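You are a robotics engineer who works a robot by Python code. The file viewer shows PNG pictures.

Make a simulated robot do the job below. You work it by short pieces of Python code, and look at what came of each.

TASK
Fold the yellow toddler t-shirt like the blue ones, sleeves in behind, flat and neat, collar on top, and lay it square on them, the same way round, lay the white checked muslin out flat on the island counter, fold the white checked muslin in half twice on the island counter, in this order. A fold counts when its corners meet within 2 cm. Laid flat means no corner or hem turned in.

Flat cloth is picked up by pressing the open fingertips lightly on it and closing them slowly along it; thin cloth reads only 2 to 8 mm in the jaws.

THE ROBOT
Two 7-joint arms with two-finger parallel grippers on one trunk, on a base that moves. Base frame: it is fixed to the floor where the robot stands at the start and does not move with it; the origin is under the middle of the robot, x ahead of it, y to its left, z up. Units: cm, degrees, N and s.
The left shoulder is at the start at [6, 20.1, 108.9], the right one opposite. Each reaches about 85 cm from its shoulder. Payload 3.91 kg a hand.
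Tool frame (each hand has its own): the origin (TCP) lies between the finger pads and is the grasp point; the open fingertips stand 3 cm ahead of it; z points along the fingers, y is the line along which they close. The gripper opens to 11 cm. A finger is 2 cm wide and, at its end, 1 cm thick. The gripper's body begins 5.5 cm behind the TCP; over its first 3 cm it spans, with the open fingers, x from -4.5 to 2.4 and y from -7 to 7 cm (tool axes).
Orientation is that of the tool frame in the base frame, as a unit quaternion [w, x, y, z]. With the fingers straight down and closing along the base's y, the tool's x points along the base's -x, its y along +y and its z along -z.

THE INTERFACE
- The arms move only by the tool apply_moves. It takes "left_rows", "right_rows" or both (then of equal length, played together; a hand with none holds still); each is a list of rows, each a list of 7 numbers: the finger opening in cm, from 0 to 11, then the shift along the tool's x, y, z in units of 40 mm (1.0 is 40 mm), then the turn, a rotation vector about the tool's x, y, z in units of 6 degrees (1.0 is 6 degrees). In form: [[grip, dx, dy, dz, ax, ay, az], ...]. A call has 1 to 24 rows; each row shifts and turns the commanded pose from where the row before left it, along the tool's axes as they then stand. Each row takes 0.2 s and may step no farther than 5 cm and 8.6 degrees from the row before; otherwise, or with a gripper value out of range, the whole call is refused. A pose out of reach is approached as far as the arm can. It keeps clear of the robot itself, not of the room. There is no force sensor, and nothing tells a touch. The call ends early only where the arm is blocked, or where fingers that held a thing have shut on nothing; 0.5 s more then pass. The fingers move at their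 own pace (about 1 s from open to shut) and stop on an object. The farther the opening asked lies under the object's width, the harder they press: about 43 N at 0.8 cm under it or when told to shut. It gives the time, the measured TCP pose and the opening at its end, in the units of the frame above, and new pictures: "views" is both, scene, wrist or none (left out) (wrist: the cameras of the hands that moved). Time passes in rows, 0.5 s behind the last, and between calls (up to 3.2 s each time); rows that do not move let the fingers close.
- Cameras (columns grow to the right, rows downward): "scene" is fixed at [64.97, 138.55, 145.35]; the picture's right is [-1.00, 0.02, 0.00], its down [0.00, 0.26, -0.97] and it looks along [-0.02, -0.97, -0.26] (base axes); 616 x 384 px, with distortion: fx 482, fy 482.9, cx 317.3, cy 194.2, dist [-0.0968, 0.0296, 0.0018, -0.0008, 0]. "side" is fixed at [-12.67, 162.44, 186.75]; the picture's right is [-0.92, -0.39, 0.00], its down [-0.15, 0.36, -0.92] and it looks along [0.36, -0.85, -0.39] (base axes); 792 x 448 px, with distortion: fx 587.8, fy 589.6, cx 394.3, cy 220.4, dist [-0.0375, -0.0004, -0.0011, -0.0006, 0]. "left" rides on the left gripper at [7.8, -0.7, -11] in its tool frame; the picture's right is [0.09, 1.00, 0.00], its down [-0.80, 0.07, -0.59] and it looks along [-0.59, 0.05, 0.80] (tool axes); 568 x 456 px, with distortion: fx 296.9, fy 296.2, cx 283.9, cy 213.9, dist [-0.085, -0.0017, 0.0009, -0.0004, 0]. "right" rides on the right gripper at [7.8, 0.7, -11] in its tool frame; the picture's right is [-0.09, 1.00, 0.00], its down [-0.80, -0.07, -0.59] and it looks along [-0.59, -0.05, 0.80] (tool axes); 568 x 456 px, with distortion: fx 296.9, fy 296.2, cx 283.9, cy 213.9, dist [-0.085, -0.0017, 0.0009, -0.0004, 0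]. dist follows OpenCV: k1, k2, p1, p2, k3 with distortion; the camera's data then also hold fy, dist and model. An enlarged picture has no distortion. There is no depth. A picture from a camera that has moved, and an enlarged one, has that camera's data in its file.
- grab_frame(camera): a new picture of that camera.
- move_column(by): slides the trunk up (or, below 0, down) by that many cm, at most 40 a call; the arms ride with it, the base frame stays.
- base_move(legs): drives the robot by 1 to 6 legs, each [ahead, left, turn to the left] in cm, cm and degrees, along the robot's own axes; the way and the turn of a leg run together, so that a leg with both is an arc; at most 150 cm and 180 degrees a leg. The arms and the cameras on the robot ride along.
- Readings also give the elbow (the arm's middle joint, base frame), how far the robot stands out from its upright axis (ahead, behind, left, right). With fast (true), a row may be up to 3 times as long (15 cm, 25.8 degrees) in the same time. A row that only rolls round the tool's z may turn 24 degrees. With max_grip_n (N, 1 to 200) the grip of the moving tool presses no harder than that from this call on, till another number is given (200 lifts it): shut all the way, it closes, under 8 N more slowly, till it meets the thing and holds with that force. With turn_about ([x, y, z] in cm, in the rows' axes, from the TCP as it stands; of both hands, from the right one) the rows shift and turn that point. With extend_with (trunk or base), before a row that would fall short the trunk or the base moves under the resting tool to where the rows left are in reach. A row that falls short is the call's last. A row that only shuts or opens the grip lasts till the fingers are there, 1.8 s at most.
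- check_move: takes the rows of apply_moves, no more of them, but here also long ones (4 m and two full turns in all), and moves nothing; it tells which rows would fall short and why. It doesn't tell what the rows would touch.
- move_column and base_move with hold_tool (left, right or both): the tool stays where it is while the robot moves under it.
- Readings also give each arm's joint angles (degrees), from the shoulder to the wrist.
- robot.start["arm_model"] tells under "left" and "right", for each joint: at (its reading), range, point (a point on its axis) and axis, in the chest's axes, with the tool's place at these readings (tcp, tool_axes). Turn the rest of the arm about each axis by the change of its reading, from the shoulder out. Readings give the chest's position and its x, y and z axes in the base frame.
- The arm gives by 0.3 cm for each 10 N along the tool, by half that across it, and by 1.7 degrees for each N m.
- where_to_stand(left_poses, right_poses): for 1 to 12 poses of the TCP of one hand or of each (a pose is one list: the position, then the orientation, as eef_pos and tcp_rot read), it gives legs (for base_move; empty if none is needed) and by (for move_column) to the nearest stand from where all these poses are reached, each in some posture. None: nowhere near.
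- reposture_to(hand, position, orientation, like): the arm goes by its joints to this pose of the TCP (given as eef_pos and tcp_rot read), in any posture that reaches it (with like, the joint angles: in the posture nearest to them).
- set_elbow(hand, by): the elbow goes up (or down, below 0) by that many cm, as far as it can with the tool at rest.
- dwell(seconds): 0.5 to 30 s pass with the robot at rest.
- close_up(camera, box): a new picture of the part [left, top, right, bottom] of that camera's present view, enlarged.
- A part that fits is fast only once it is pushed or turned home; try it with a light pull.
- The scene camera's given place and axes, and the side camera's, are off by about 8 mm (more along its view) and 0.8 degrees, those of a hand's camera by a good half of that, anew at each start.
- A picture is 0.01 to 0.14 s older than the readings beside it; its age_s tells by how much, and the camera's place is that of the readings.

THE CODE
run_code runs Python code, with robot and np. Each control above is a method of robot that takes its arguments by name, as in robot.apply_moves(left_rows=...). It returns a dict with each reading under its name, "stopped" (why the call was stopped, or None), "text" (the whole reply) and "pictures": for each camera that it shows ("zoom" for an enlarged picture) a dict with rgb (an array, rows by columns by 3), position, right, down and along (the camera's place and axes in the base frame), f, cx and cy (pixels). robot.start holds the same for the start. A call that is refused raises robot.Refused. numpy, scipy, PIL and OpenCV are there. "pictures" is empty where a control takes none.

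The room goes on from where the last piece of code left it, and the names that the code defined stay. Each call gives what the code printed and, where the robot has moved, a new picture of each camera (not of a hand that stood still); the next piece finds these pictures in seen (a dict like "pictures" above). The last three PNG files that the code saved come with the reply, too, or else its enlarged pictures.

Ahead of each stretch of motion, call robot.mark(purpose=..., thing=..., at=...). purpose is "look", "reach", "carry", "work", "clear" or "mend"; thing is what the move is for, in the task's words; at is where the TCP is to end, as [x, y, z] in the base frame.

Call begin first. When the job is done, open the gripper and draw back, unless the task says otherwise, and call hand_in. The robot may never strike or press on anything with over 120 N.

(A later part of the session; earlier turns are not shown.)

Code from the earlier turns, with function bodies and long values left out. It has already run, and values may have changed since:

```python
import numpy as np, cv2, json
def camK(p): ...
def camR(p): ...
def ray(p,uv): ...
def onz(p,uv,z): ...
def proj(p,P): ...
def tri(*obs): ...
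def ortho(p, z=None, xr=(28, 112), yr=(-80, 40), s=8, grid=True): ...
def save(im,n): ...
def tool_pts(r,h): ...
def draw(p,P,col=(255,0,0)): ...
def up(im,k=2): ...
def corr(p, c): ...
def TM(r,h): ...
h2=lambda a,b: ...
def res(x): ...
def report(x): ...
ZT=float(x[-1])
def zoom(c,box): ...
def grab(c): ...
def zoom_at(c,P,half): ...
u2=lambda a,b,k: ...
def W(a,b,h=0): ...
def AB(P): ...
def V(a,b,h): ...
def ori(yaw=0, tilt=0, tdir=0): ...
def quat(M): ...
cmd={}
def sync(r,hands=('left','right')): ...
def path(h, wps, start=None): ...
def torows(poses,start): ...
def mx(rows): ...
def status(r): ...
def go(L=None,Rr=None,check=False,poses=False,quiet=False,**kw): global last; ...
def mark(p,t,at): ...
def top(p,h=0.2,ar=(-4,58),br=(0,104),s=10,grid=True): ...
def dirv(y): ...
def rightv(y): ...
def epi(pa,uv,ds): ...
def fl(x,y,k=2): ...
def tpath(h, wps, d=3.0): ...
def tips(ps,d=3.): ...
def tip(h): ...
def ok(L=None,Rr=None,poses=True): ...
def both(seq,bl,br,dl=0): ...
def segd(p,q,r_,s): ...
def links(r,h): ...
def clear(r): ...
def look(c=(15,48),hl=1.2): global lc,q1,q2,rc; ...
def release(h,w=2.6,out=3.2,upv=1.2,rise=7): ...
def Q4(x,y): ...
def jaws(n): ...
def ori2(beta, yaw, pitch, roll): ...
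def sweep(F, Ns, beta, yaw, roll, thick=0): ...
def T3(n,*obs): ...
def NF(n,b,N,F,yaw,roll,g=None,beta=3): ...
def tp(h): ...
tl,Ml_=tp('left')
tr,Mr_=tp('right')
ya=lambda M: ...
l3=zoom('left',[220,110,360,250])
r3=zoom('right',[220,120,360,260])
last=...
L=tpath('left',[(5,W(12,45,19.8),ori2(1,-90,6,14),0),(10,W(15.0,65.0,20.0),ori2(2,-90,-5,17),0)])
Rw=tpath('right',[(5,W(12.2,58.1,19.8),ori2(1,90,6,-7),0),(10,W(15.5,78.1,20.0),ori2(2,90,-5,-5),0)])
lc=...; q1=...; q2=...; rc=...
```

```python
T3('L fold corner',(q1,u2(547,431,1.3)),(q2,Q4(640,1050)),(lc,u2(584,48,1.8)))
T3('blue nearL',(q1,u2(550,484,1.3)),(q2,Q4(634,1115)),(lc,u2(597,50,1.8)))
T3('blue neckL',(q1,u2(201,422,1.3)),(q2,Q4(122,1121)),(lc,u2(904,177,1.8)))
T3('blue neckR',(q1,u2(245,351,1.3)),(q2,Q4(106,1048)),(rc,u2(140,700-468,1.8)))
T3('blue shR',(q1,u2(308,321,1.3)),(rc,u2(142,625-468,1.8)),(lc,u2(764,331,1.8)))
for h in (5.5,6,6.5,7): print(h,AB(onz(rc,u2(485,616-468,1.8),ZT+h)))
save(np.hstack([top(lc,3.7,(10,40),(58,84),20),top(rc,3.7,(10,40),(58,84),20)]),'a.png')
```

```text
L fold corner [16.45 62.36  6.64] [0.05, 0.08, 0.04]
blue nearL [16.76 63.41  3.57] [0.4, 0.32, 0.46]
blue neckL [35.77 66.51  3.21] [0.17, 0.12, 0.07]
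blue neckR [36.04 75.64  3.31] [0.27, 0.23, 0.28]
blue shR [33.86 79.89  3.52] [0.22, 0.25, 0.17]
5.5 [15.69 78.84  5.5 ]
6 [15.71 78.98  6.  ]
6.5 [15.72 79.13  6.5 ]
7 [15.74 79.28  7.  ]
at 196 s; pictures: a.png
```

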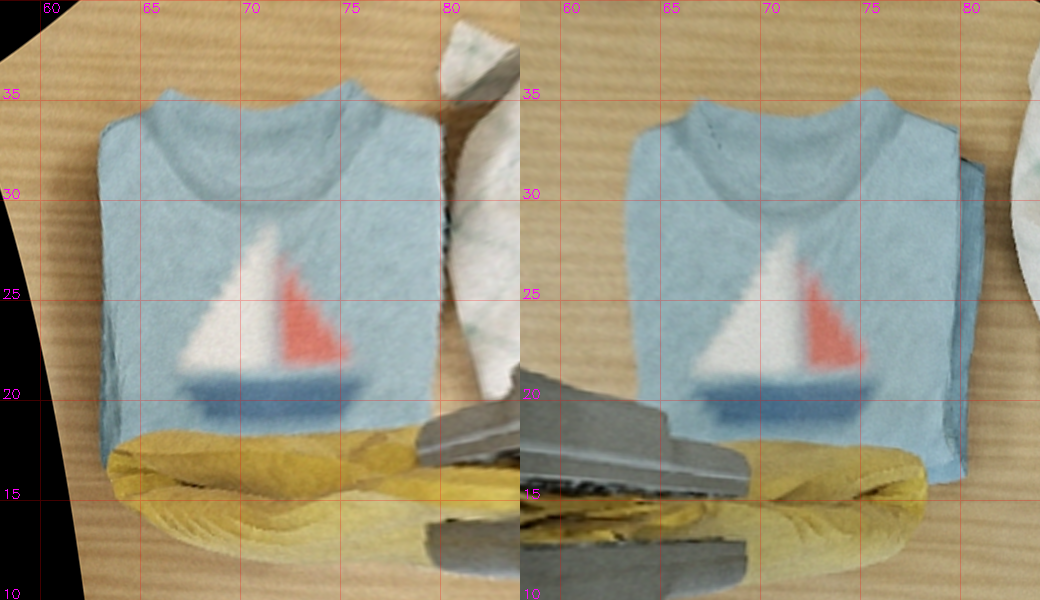

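```python
def lay(seq):
    L=tpath('left',[(n,W(a-d,b-6.55,h),ori2(2*d/.4,-90,p,rl),0) for n,a,b,h,d,p,rl in seq])
    Rw=tpath('right',[(n,W(a+d,b+6.55,h),ori2(2*d/.4,90,p,-5),0) for n,a,b,h,d,p,rl in seq]);return L,Rw
L,Rw=lay([(4,16.0,72.05,17.7,.4,-12,17),(4,20,72.0,16.6,.4,-15,18),(5,24.2,71.9,13.8,.4,-14,19),(5,27.5,71.8,9.8,.4,-11,20)])
if ok(L,Rw):
    r=go(L=L,Rr=Rw,poses=True);print(clear(r))
    q1=zoom_at('side',W(24,71,6),17);q2=zoom_at('scene',W(24,71,6),17);lc=grab('left');rc=grab('right')
    save(np.vstack([up(q1['rgb'],1.3),cv2.resize(q2['rgb'],(1030,642))]),'a.png')
    save(np.hstack([top(lc,4.5,(10,40),(58,84),20),top(rc,4.5,(10,40),(58,84),20)]),'b.png')
```

```text
left 18 rows, max step (1.34, 1.75)
right 18 rows, max step (1.34, 1.75)
every row is in reach
left ab [27.71 64.42 12.75] err [0.11 0.21 0.18] ang 0.5 w 0.99 q [-35, 77, -8, 31, 14, 80, -55] elb [ 5. 39. 36.]
right ab [28.42 78.59 12.71] err [-0.05 -0.   -0.02] ang 0.5 w 0.82 q [33, 55, 52, 57, -54, 96, -81] elb [ 2. 85. 35.]
t 200.5 stopped None chest z 110.81
(np.float64(16.5), (np.int64(2), np.int64(2)))
at 201 s; pictures: scene, right, left, side, a.png, b.png
```

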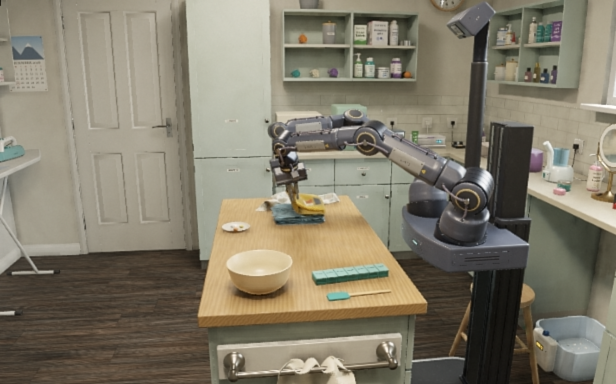

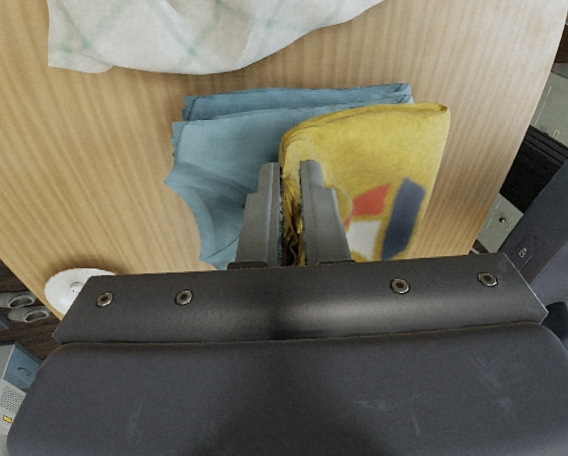

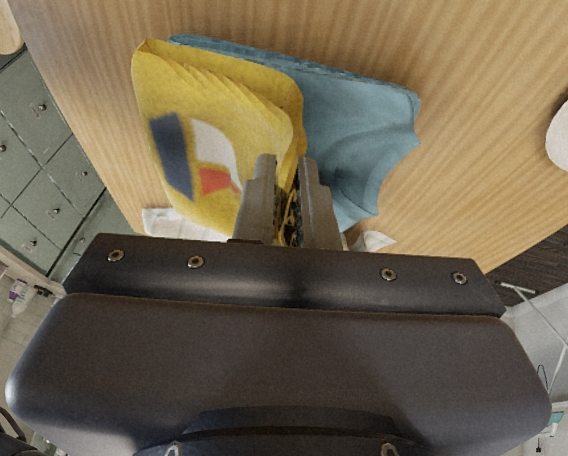

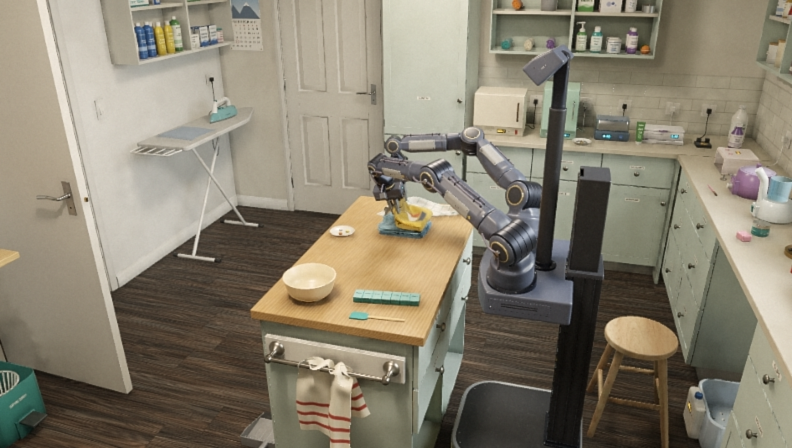

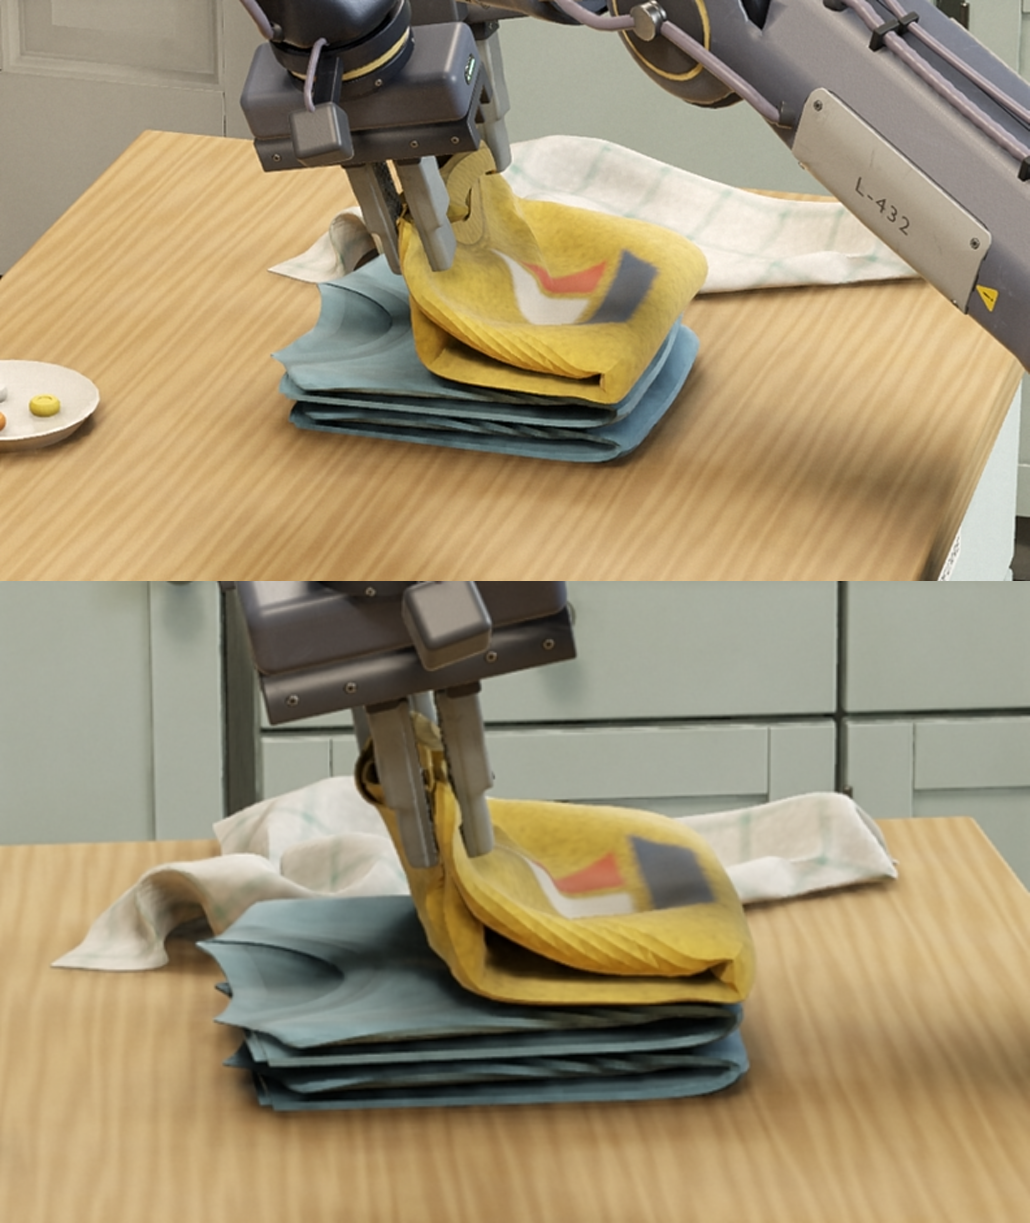

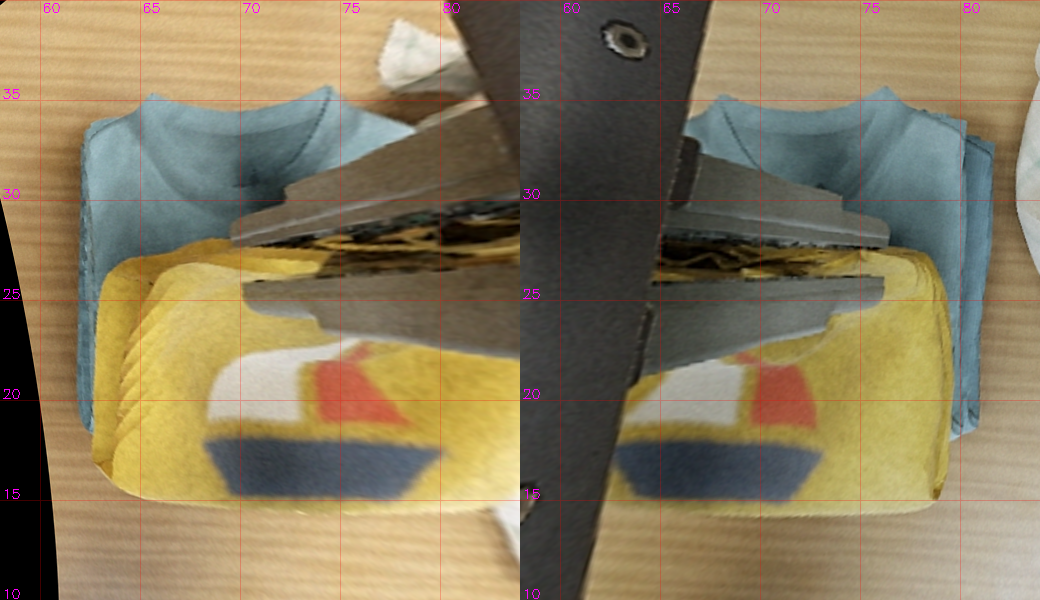

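```python
import inspect
print(AB(tip('left')) if callable(tip) else None)
```

```text
[ -4.68 -36.59 -78.79]
at 201 s; pictures: none, as the robot has not moved
```

```python
print(tip('left'),tip('right'))
look((25,71))
save(np.hstack([up(lc['rgb'],1.3),up(rc['rgb'],1.3)]),'b.png')
save(np.hstack([top(q1,5,(5,45),(55,92),16),top(q2,5,(5,45),(55,92),16)]),'c.png')
```

```text
[27.2  65.47  9.99] [27.84 78.36  9.78]
at 201 s; pictures: a.png, b.png, c.png
```

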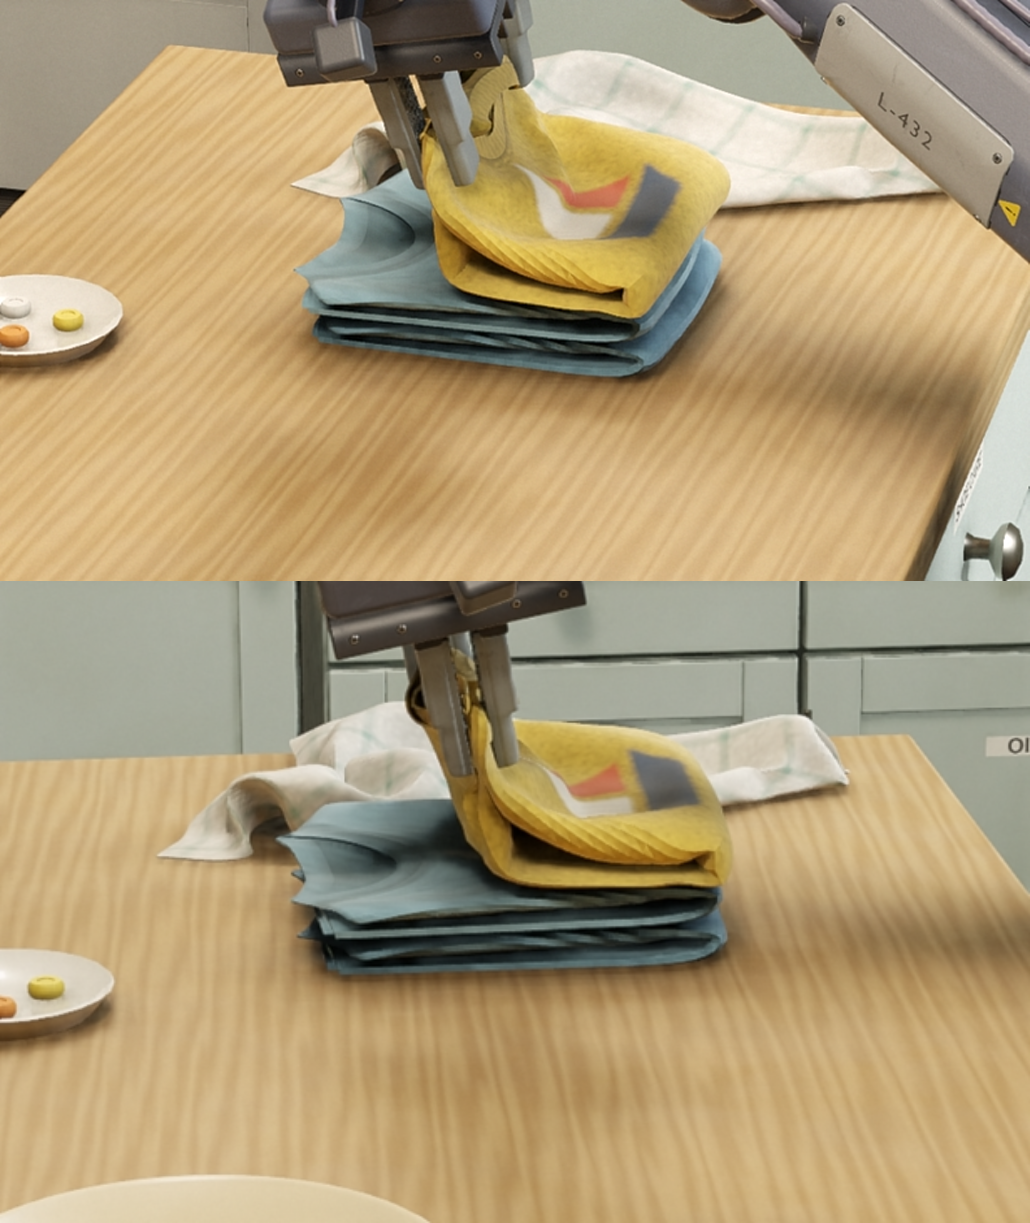

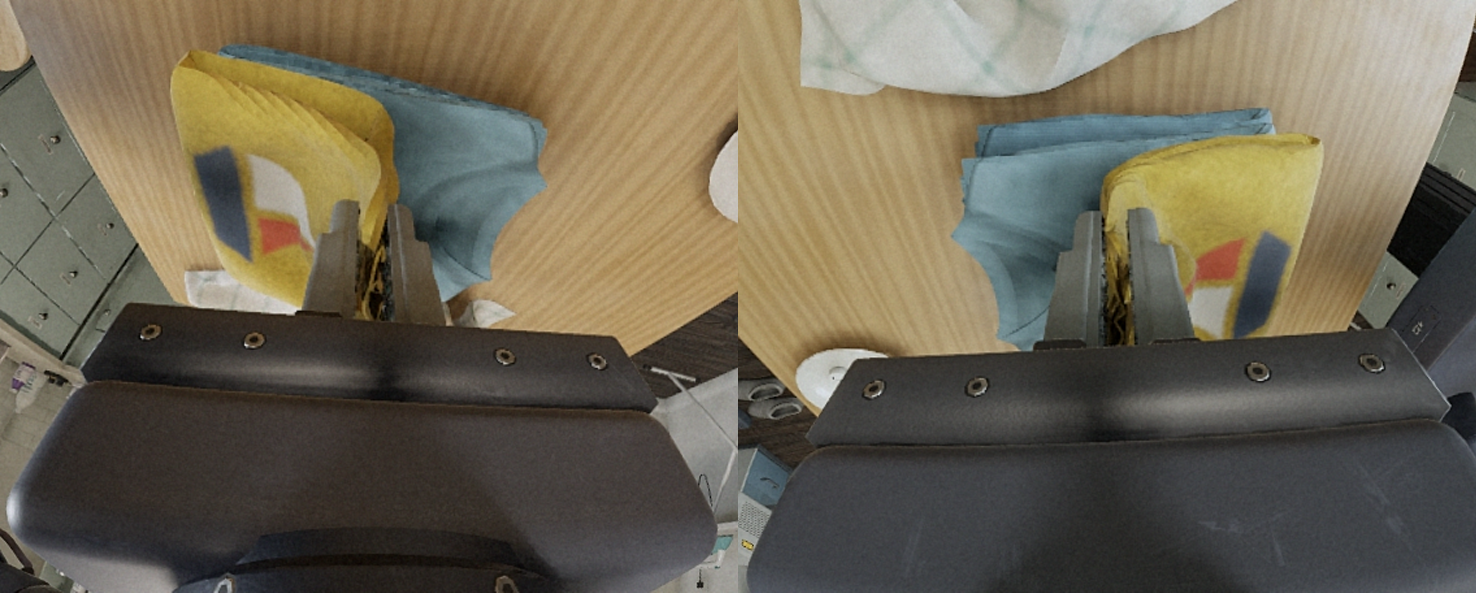

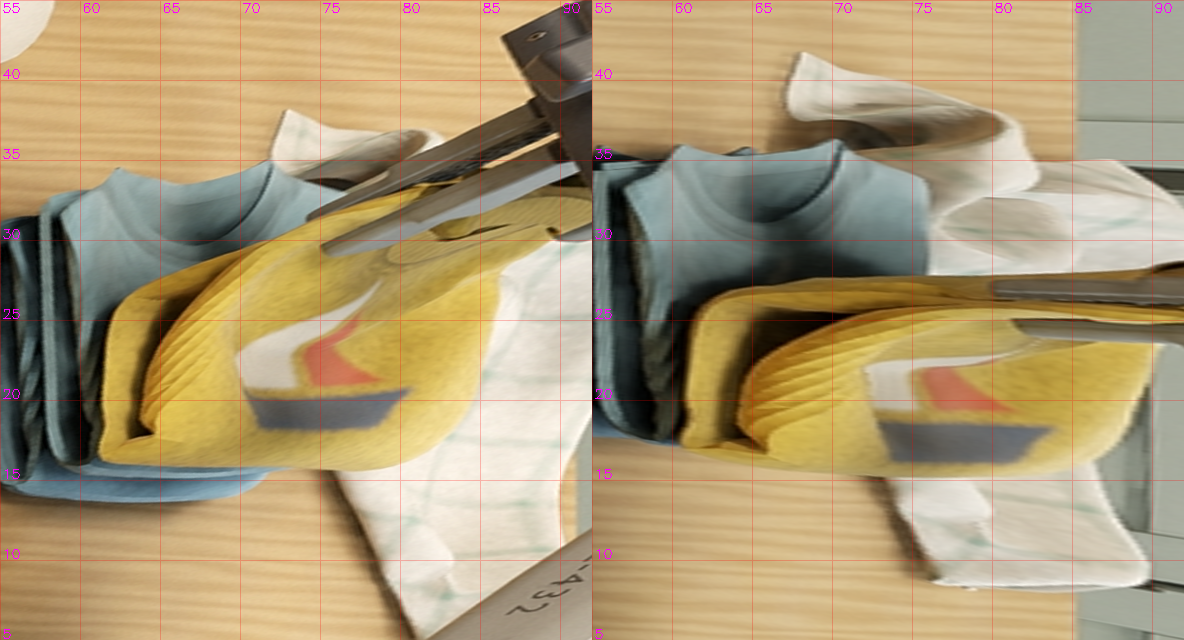

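```python
print(last['text'][:2500])
for seq in ([(3,29.0,71.8,8.2,.4,-12,20),(3,29.8,71.8,6.0,.4,-12,20)],[(3,29.0,71.8,8.2,.4,-9,20),(3,29.8,71.8,6.0,.4,-8,20)],[(3,29.0,71.8,8.2,.4,-14,26),(3,29.8,71.8,6.0,.4,-16,30)]):
    L,Rw=lay(seq);print(ok(L,Rw))
```

```text
time_s: 200.5
left_eef_pos: [70.85, -31.2, 101.53]
left_tcp_rot: [0.071, 0.63, 0.751, -0.186]
left_gripper_width: 0.99
left_joint angles: [-35.0, 77.0, -7.9, 31.2, 13.7, 79.8, -55.3]
left_elbow: [45.8, -8.9, 124.4]
right_eef_pos: [73.17, -45.2, 101.49]
right_tcp_rot: [0.047, 0.749, -0.654, -0.094]
right_gripper_width: 0.82
right_joint angles: [33.3, 55.1, 51.6, 57.4, -54.0, 96.5, -80.9]
right_elbow: [47.2, -55.1, 123.8]
left joints allow a turn about the tool's z of: [120.0, -230.0]
right joints allow a turn about the tool's z of: [270.0, -90.0]
trunk travel left (down, up): [-55.3, 3.7]
robot x, y, heading: [13.79, -17.78, 6.4]
stands out: [65.0, 29.0, 30.0, 49.0]
chest position: [13.9, -17.66, 110.81]
chest axes: [[0.9938, 0.1112, -0.0026], [-0.1112, 0.9938, 0.0015], [0.0028, -0.0012, 1.0]]
left 6 rows, max step (0.97, 0.33)
right 6 rows, max step (0.97, 0.33)
every row is in reach
True
left 6 rows, max step (0.96, 0.67)
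right 6 rows, max step (0.96, 0.67)
every row is in reach
True
left 6 rows, max step (1.02, 2.24)
right 6 rows, max step (0.99, 1.0)
every row is in reach
True
at 201 s; pictures: scene, side
```

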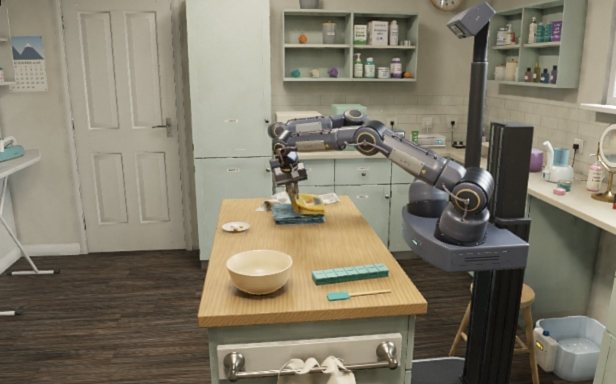

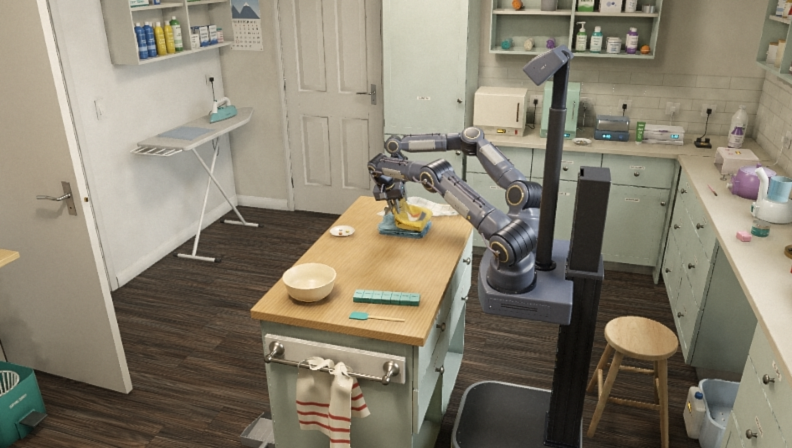

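```python
best=None
for p in (-16,-14,-12):
    seq=[(3,28.8,71.8,8.4,.4,(p-11)/2,21),(3,29.6,71.8,6.4,.4,p,22)]
    L,Rw=lay(seq)
    if ok(L,Rw): best=seq;break
print(best)
mark('carry','yellow toddler t-shirt',Rw[-1][0])
r=go(L,Rw,poses=True)
look((25,71))
save(np.hstack([up(lc['rgb'],1.3),up(rc['rgb'],1.3)]),'b.png')
```

```text
left 6 rows, max step (0.93, 0.9)
right 6 rows, max step (0.92, 0.83)
every row is in reach
[(3, 28.8, 71.8, 8.4, 0.4, -13.5, 21), (3, 29.6, 71.8, 6.4, 0.4, -16, 22)]
left ab [30.08 64.35  9.28] err [0.15 0.25 0.21] ang 0.2 w 0.99 q [-30, 94, -11, 2, 21, 95, -53] elb [ 8. 41. 25.]
right ab [30.75 78.6   9.26] err [-0.08  0.02 -0.01] ang 0.3 w 0.82 q [28, 64, 48, 44, -56, 102, -86] elb [ 5. 83. 31.]
t 202.2 stopped None chest z 110.8
at 202 s; pictures: scene, right, left, side, a.png, b.png
```

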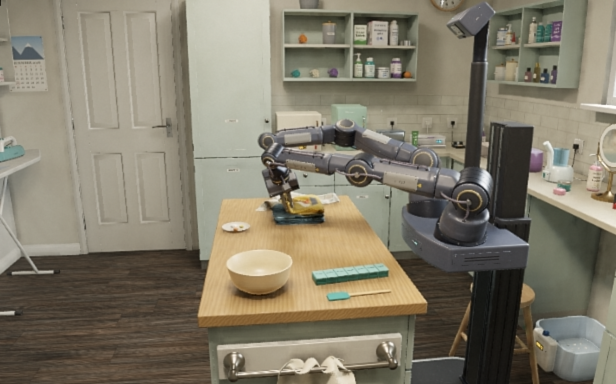

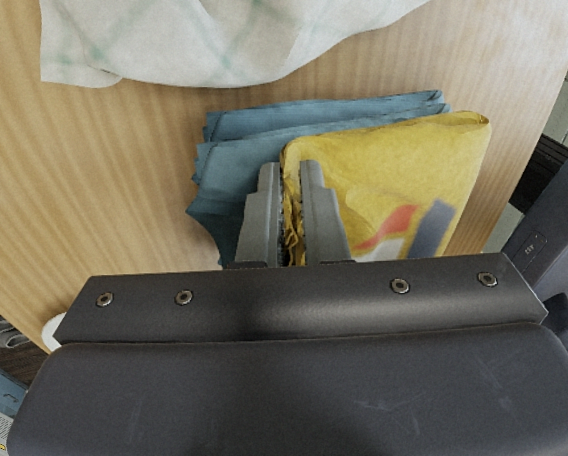

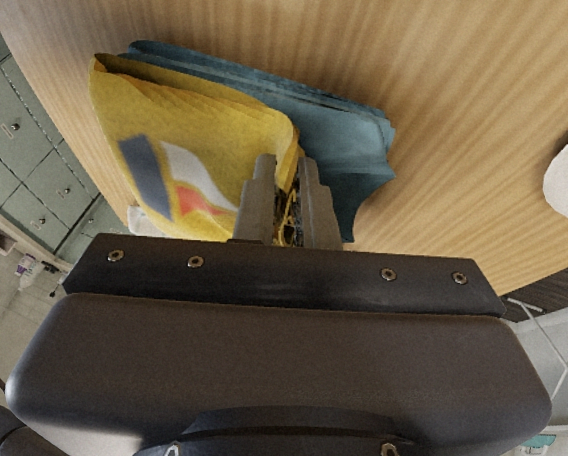

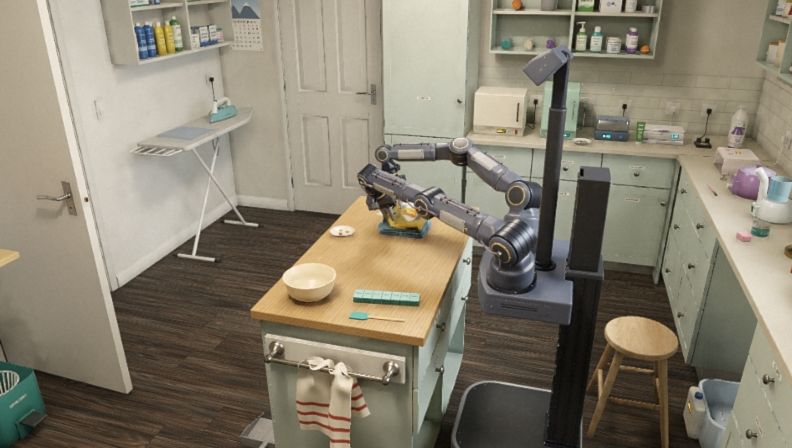

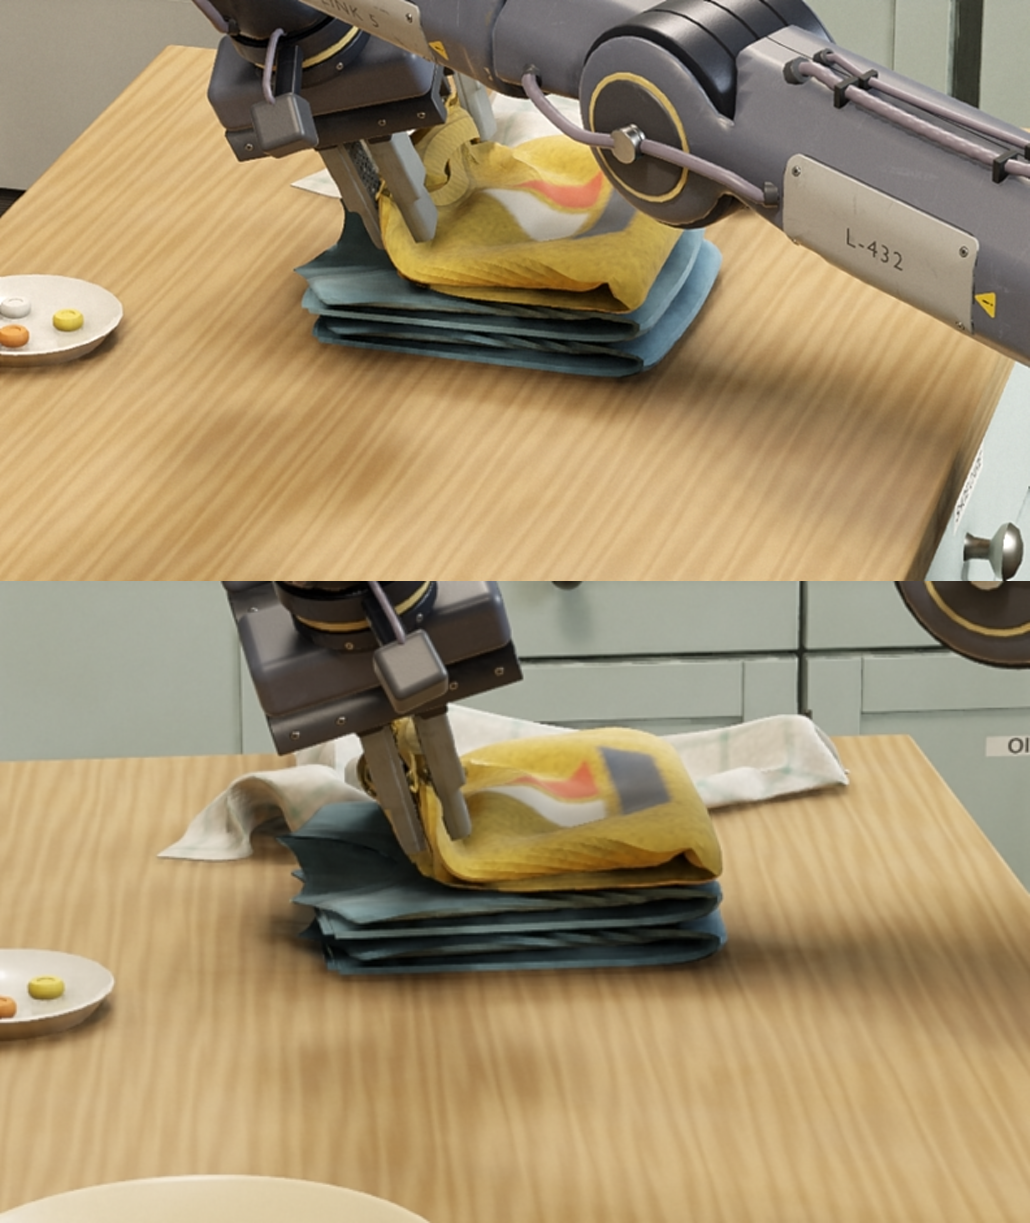

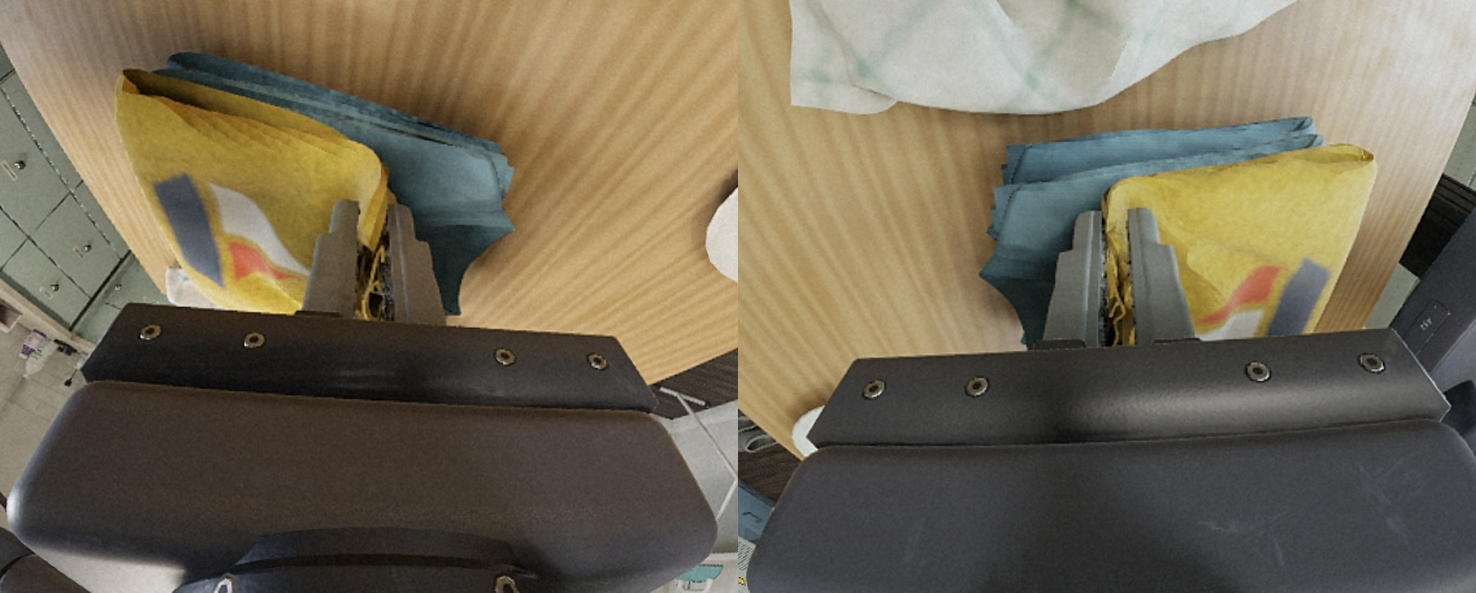

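```python
def seq2(seq):
    L=tpath('left',[(n,W(a-d,b-6.55-o,h),ori2(2*d/.4,-90,p,rl),g) for n,a,b,h,d,p,rl,g,o in seq])
    Rw=tpath('right',[(n,W(a+d,b+6.55+o,h),ori2(2*d/.4,90,p,-5),g) for n,a,b,h,d,p,rl,g,o in seq]);return L,Rw
for h in ('left','right'): cmd[h][2]=1.2
SMOOTH=False
L,Rw=seq2([(2,29.7,71.8,6.5,.4,-15,22,2.6,0),(6,33.4,71.8,7.2,.4,0,22,9.5,0),(2,34.2,71.8,10,.4,5,22,9.5,0),(3,32,71.8,18,.4,8,22,8,2)])
SMOOTH=True
print([round(p[2],1) for p in L])
if ok(L,Rw):
    mark('clear','yellow toddler t-shirt',Rw[-1][0])
    r=go(L,Rw,poses=True,max_grip_n=200)
    look((25,71))
    save(np.hstack([up(lc['rgb'],1.3),up(rc['rgb'],1.3)]),'b.png')
```

```text
[1.9, 2.6, 3.8, 4.9, 6.1, 7.2, 8.4, 9.5, 9.5, 9.5, 9.0, 8.5, 8.0]
left 13 rows, max step (2.85, 2.5)
right 13 rows, max step (2.85, 2.5)
every row is in reach
left ab [31.27 62.31 20.94] err [0.1  0.17 0.19] ang 0.3 w 7.99 q [-39, 65, -14, 41, 10, 67, -60] elb [ 2. 38. 42.]
right ab [31.96 80.62 20.95] err [-0.04 -0.   -0.01] ang 0.4 w 8.02 q [37, 47, 58, 58, -54, 86, -84] elb [-2. 86. 39.]
t 205.3 stopped None chest z 110.81
at 205 s; pictures: scene, right, left, side, a.png, b.png
```

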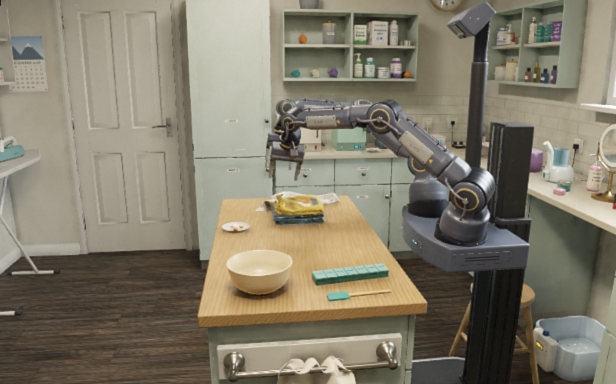

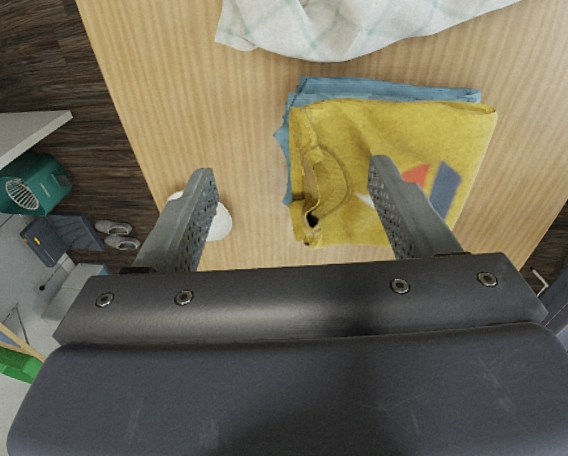

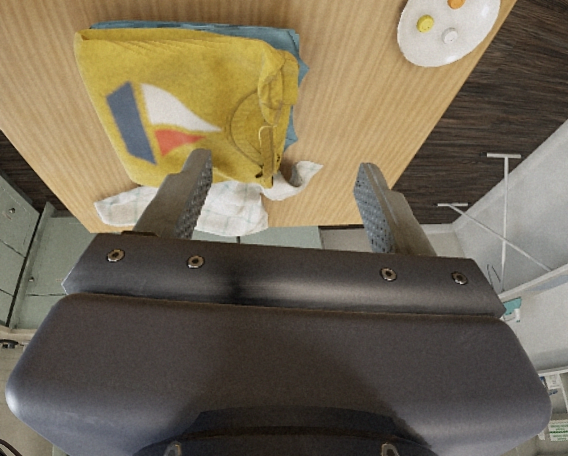

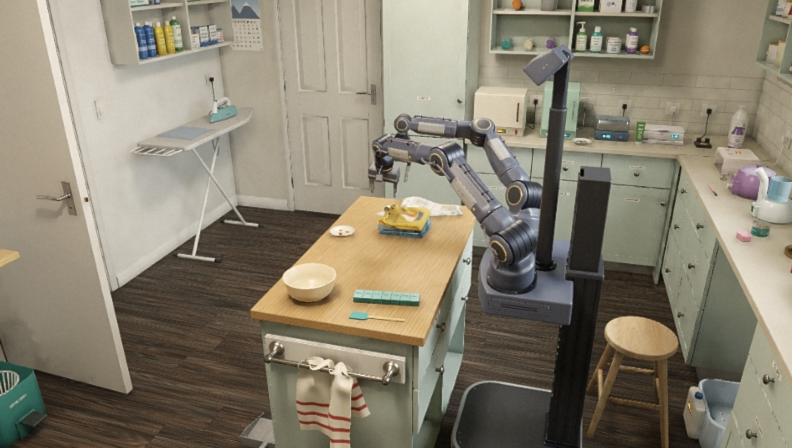

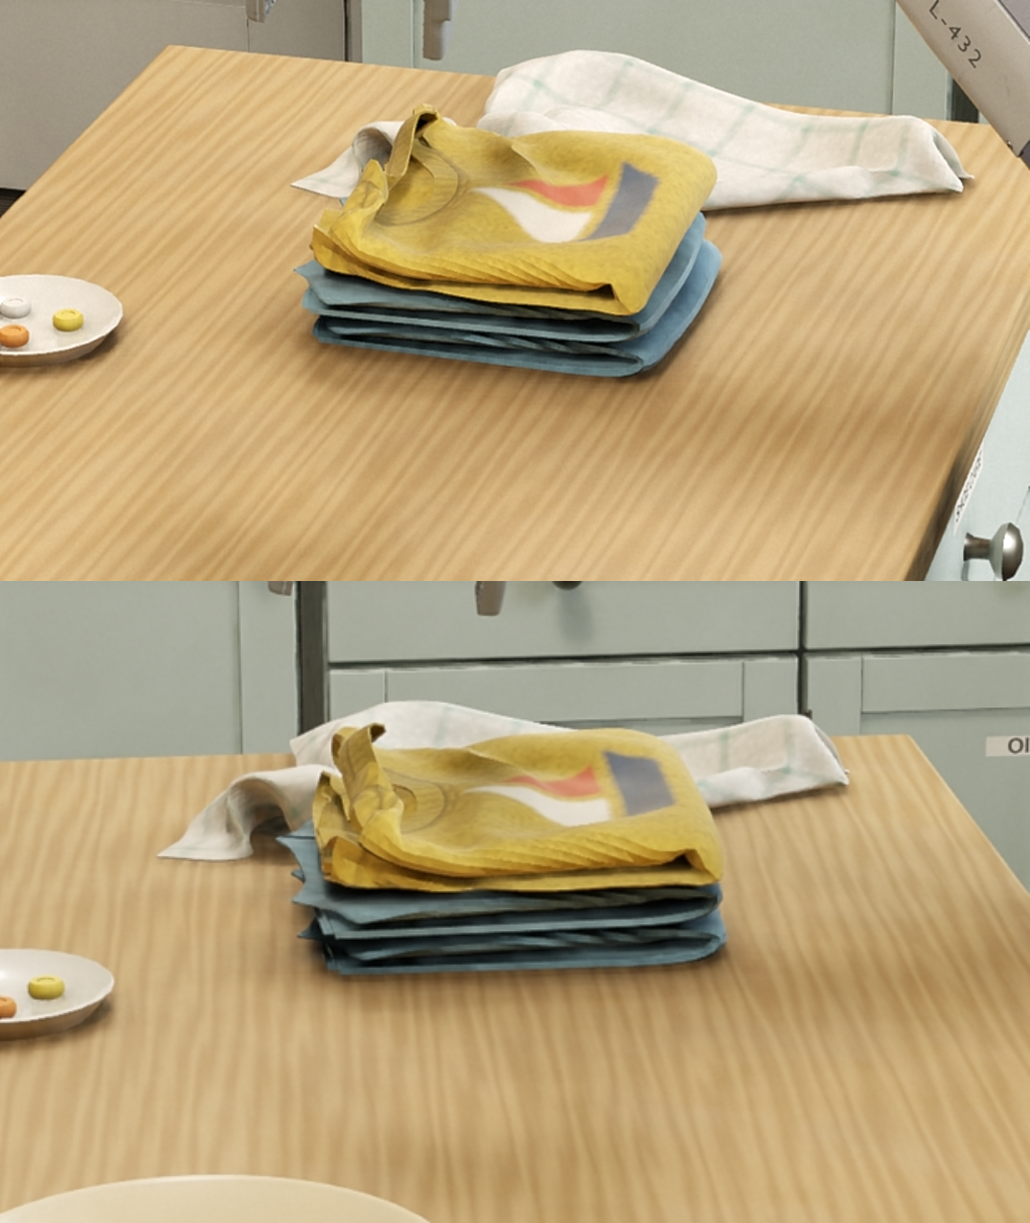

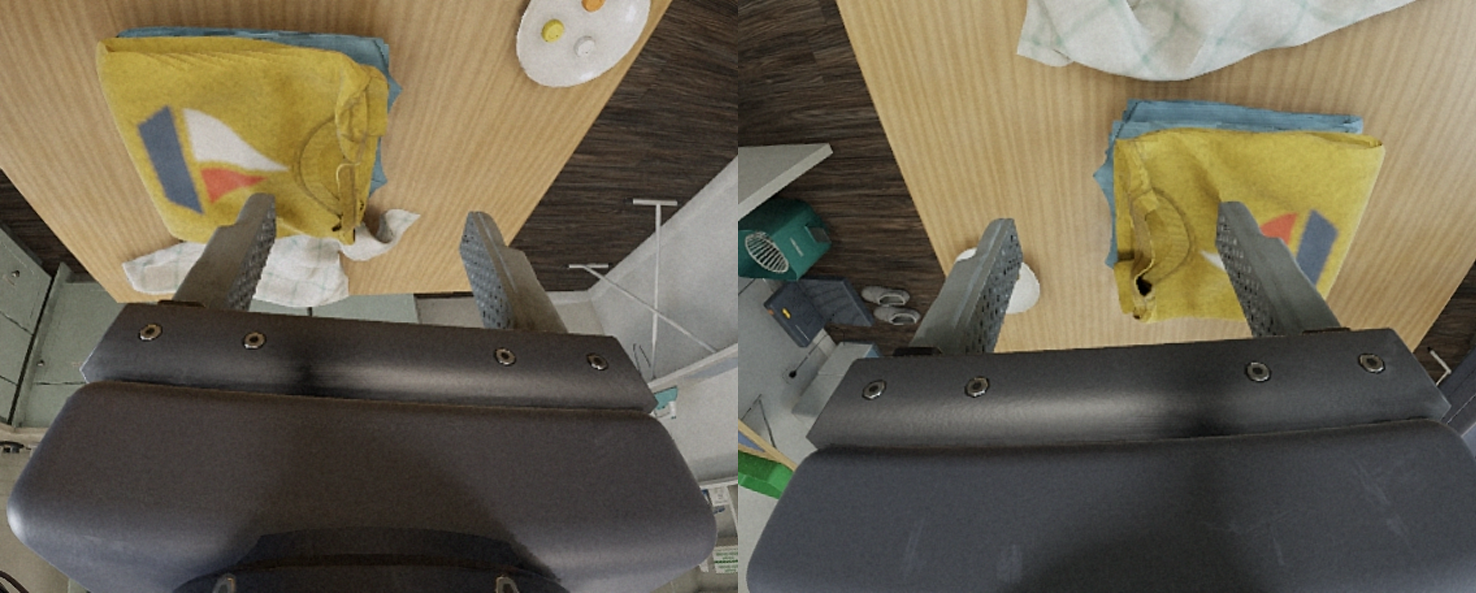

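```python
zl=zoom_at('left',W(30,71,6),11);zr=zoom_at('right',W(30,71,6),11)
zs=zoom_at('side',W(29,71,6),10);zc=zoom_at('scene',W(29,71,6),10)
print([z['rgb'].shape for z in (zl,zr,zs,zc)])
save(np.hstack([up(zl['rgb'],1.3),up(zr['rgb'],1.3)]),'b.png')
save(np.vstack([up(zs['rgb'],1.3),cv2.resize(zc['rgb'],(1030,642))]),'a.png')
save(np.hstack([top(lc,6,(10,42),(57,87),22),top(rc,6,(10,42),(57,87),22)]),'c.png')
```

```text
[(453, 568, 3), (453, 568, 3), (447, 792, 3), (385, 616, 3)]
at 205 s; pictures: b.png, a.png, c.png
```

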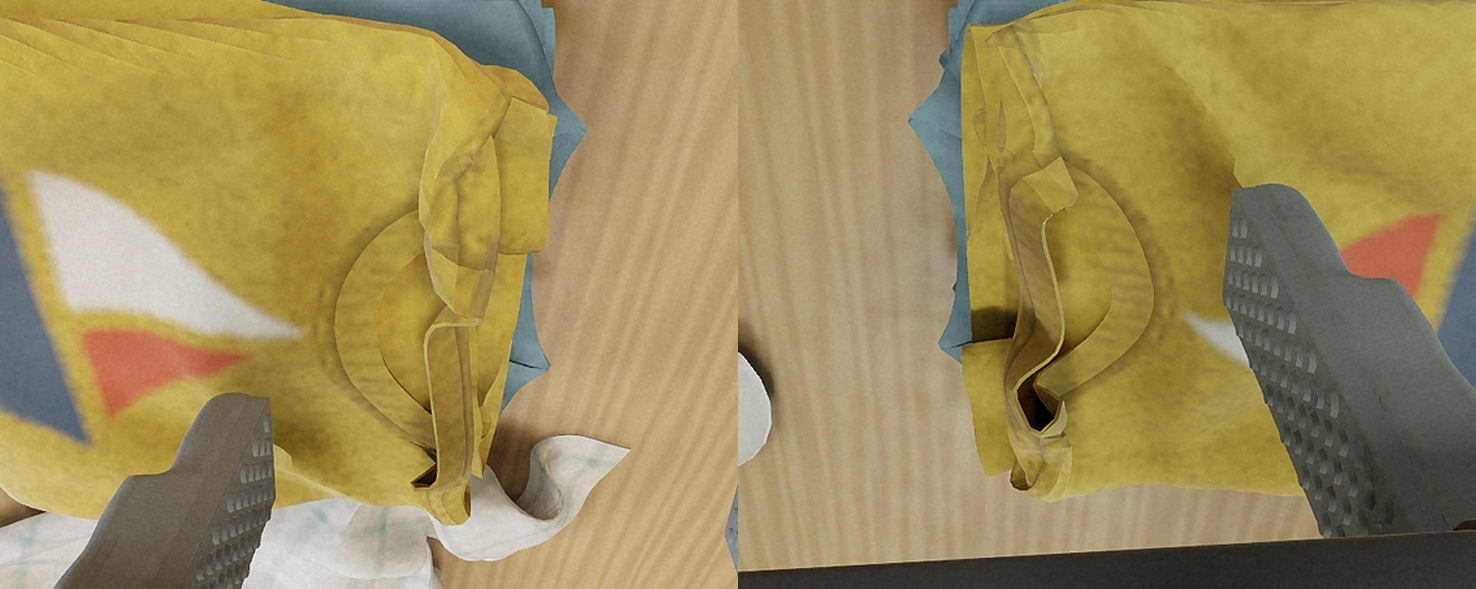

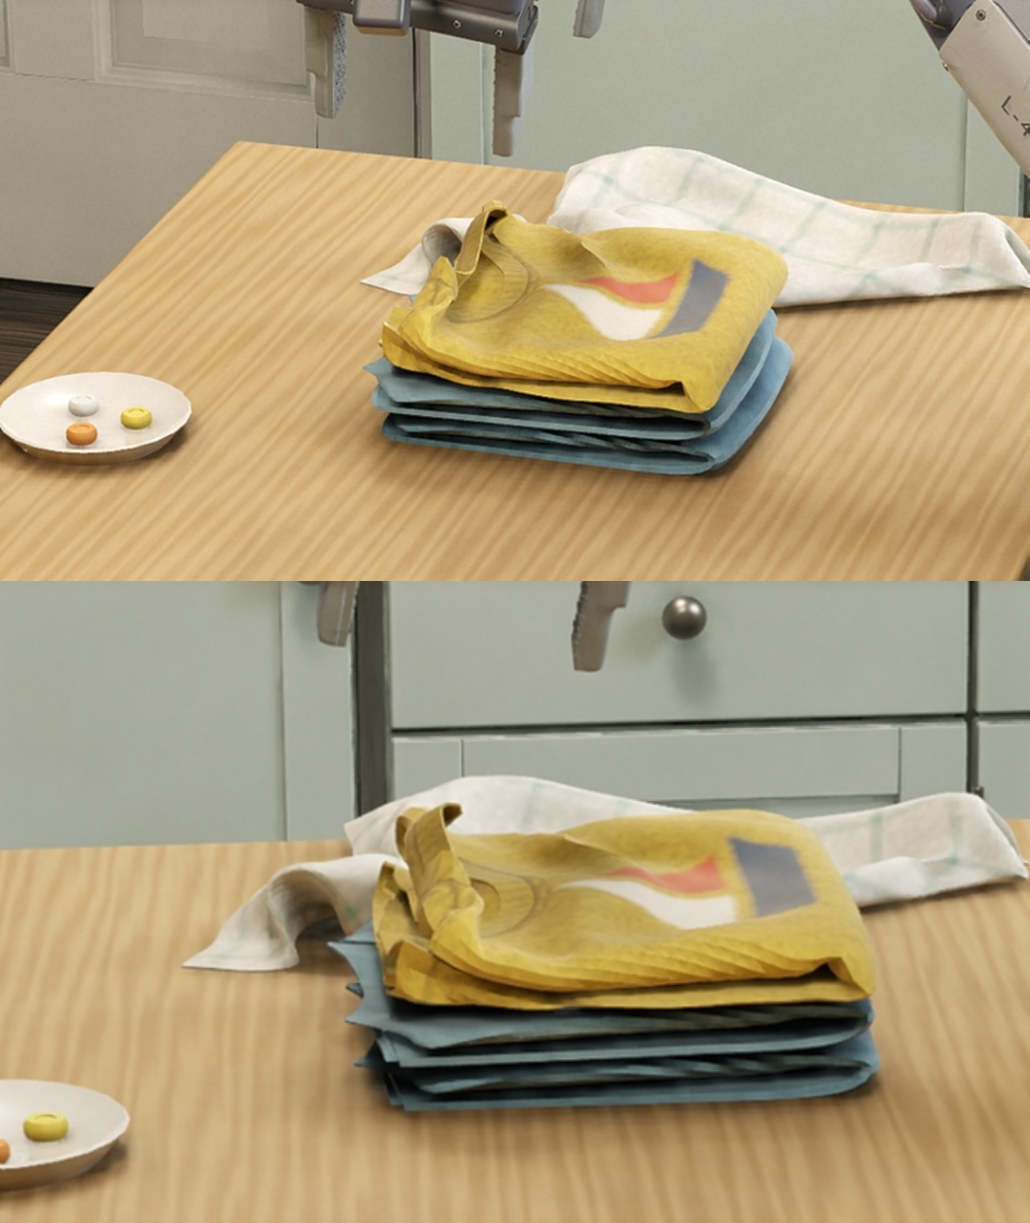

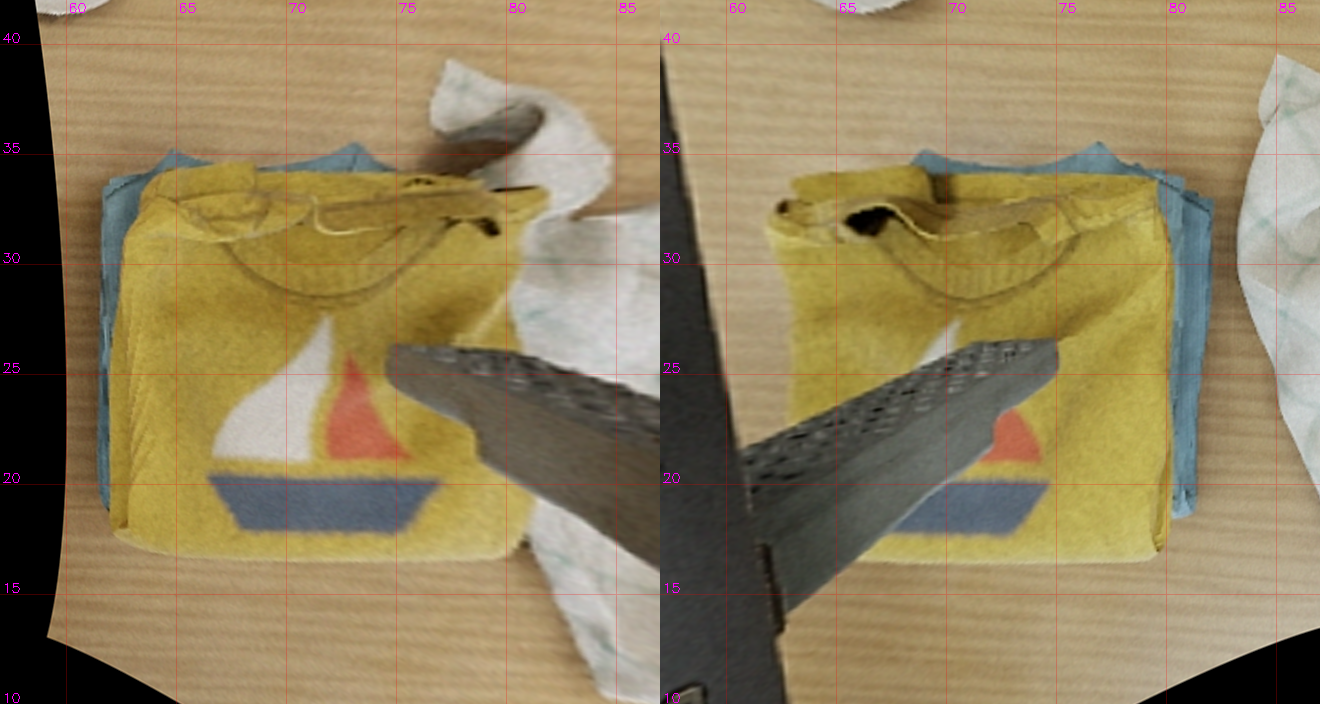

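```python
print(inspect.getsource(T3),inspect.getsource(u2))
k=1.3
ZL=lambda x,y:(zl,(x/k,y/k));ZR=lambda x,y:(zr,((x-738)/k,y/k));ZS=lambda x,y:(zs,(x/k,y/k));ZC=lambda x,y:(zc,(x*616/1030,(y-581)*385/642))
T3('sail tip',ZL(303,331),ZR(1185,318),ZS(541,286))
T3('collar front',ZL(335,318),ZR(1157,298),ZS(537,278))
T3('right neck',ZL(413,483),ZR(1075,207),ZS(508,208),ZC(461,808))
T3('left neck',ZL(480,322),ZR(1060,430),ZS(447,259))
T3('red top',ZL(250,356),ZS(577,280),ZC(610,872))
T3('red br',ZL(110,418),ZR(1443,214),ZS(679,274),ZC(716,857))
T3('hem L fold end',ZL(543,252),ZR(963,343))
T3('white bl',ZL(33,172),ZS(641,339),ZC(736,924))
T3('hull br',ZL(90,445),ZS(694,260),ZC(728,838))
```

```text
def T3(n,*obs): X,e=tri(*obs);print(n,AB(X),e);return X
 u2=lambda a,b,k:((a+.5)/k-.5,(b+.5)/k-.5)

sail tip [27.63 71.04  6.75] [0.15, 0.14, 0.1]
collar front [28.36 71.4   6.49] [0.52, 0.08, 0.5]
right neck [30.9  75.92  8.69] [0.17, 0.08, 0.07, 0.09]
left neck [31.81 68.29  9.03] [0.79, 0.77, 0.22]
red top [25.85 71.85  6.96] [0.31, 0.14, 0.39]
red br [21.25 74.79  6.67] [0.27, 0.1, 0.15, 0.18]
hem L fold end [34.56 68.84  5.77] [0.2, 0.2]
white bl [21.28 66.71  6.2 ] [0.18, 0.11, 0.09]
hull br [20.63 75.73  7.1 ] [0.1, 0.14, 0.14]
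at 205 s; pictures: none, as the robot has not moved
```

```python
def two(seq,bl,br,rl=26,rr=-12):
    L=tpath('left',[(n,W(a,bl,h+.25),ori2(0,-90,p,rl),g) for n,a,h,p,g in seq])
    Rw=tpath('right',[(n,W(a,br,h+.1),ori2(0,90,p,rr),g) for n,a,h,p,g in seq]);return L,Rw
seq=[(6,28.0,10.5,0,0),(2,28.4,7.6,-2,0),(3,31,7.3,-3,0),(2,32.5,6.7,-3,0),(2,33.3,5.6,-2,0),(2,33.6,4.6,-2,0),(1,33.6,4.6,-2,0),(2,33.6,8,0,0),(3,31,15,6,0)]
L,Rw=two(seq,66.3,76.2)
print(ok(L,Rw))
print(clear(last))
```

```text
left 23 rows, max step (3.23, 2.0)
right 23 rows, max step (3.23, 2.0)
every row is in reach
True
(np.float64(20.9), (np.int64(2), np.int64(2)))
at 205 s; pictures: scene, side
```

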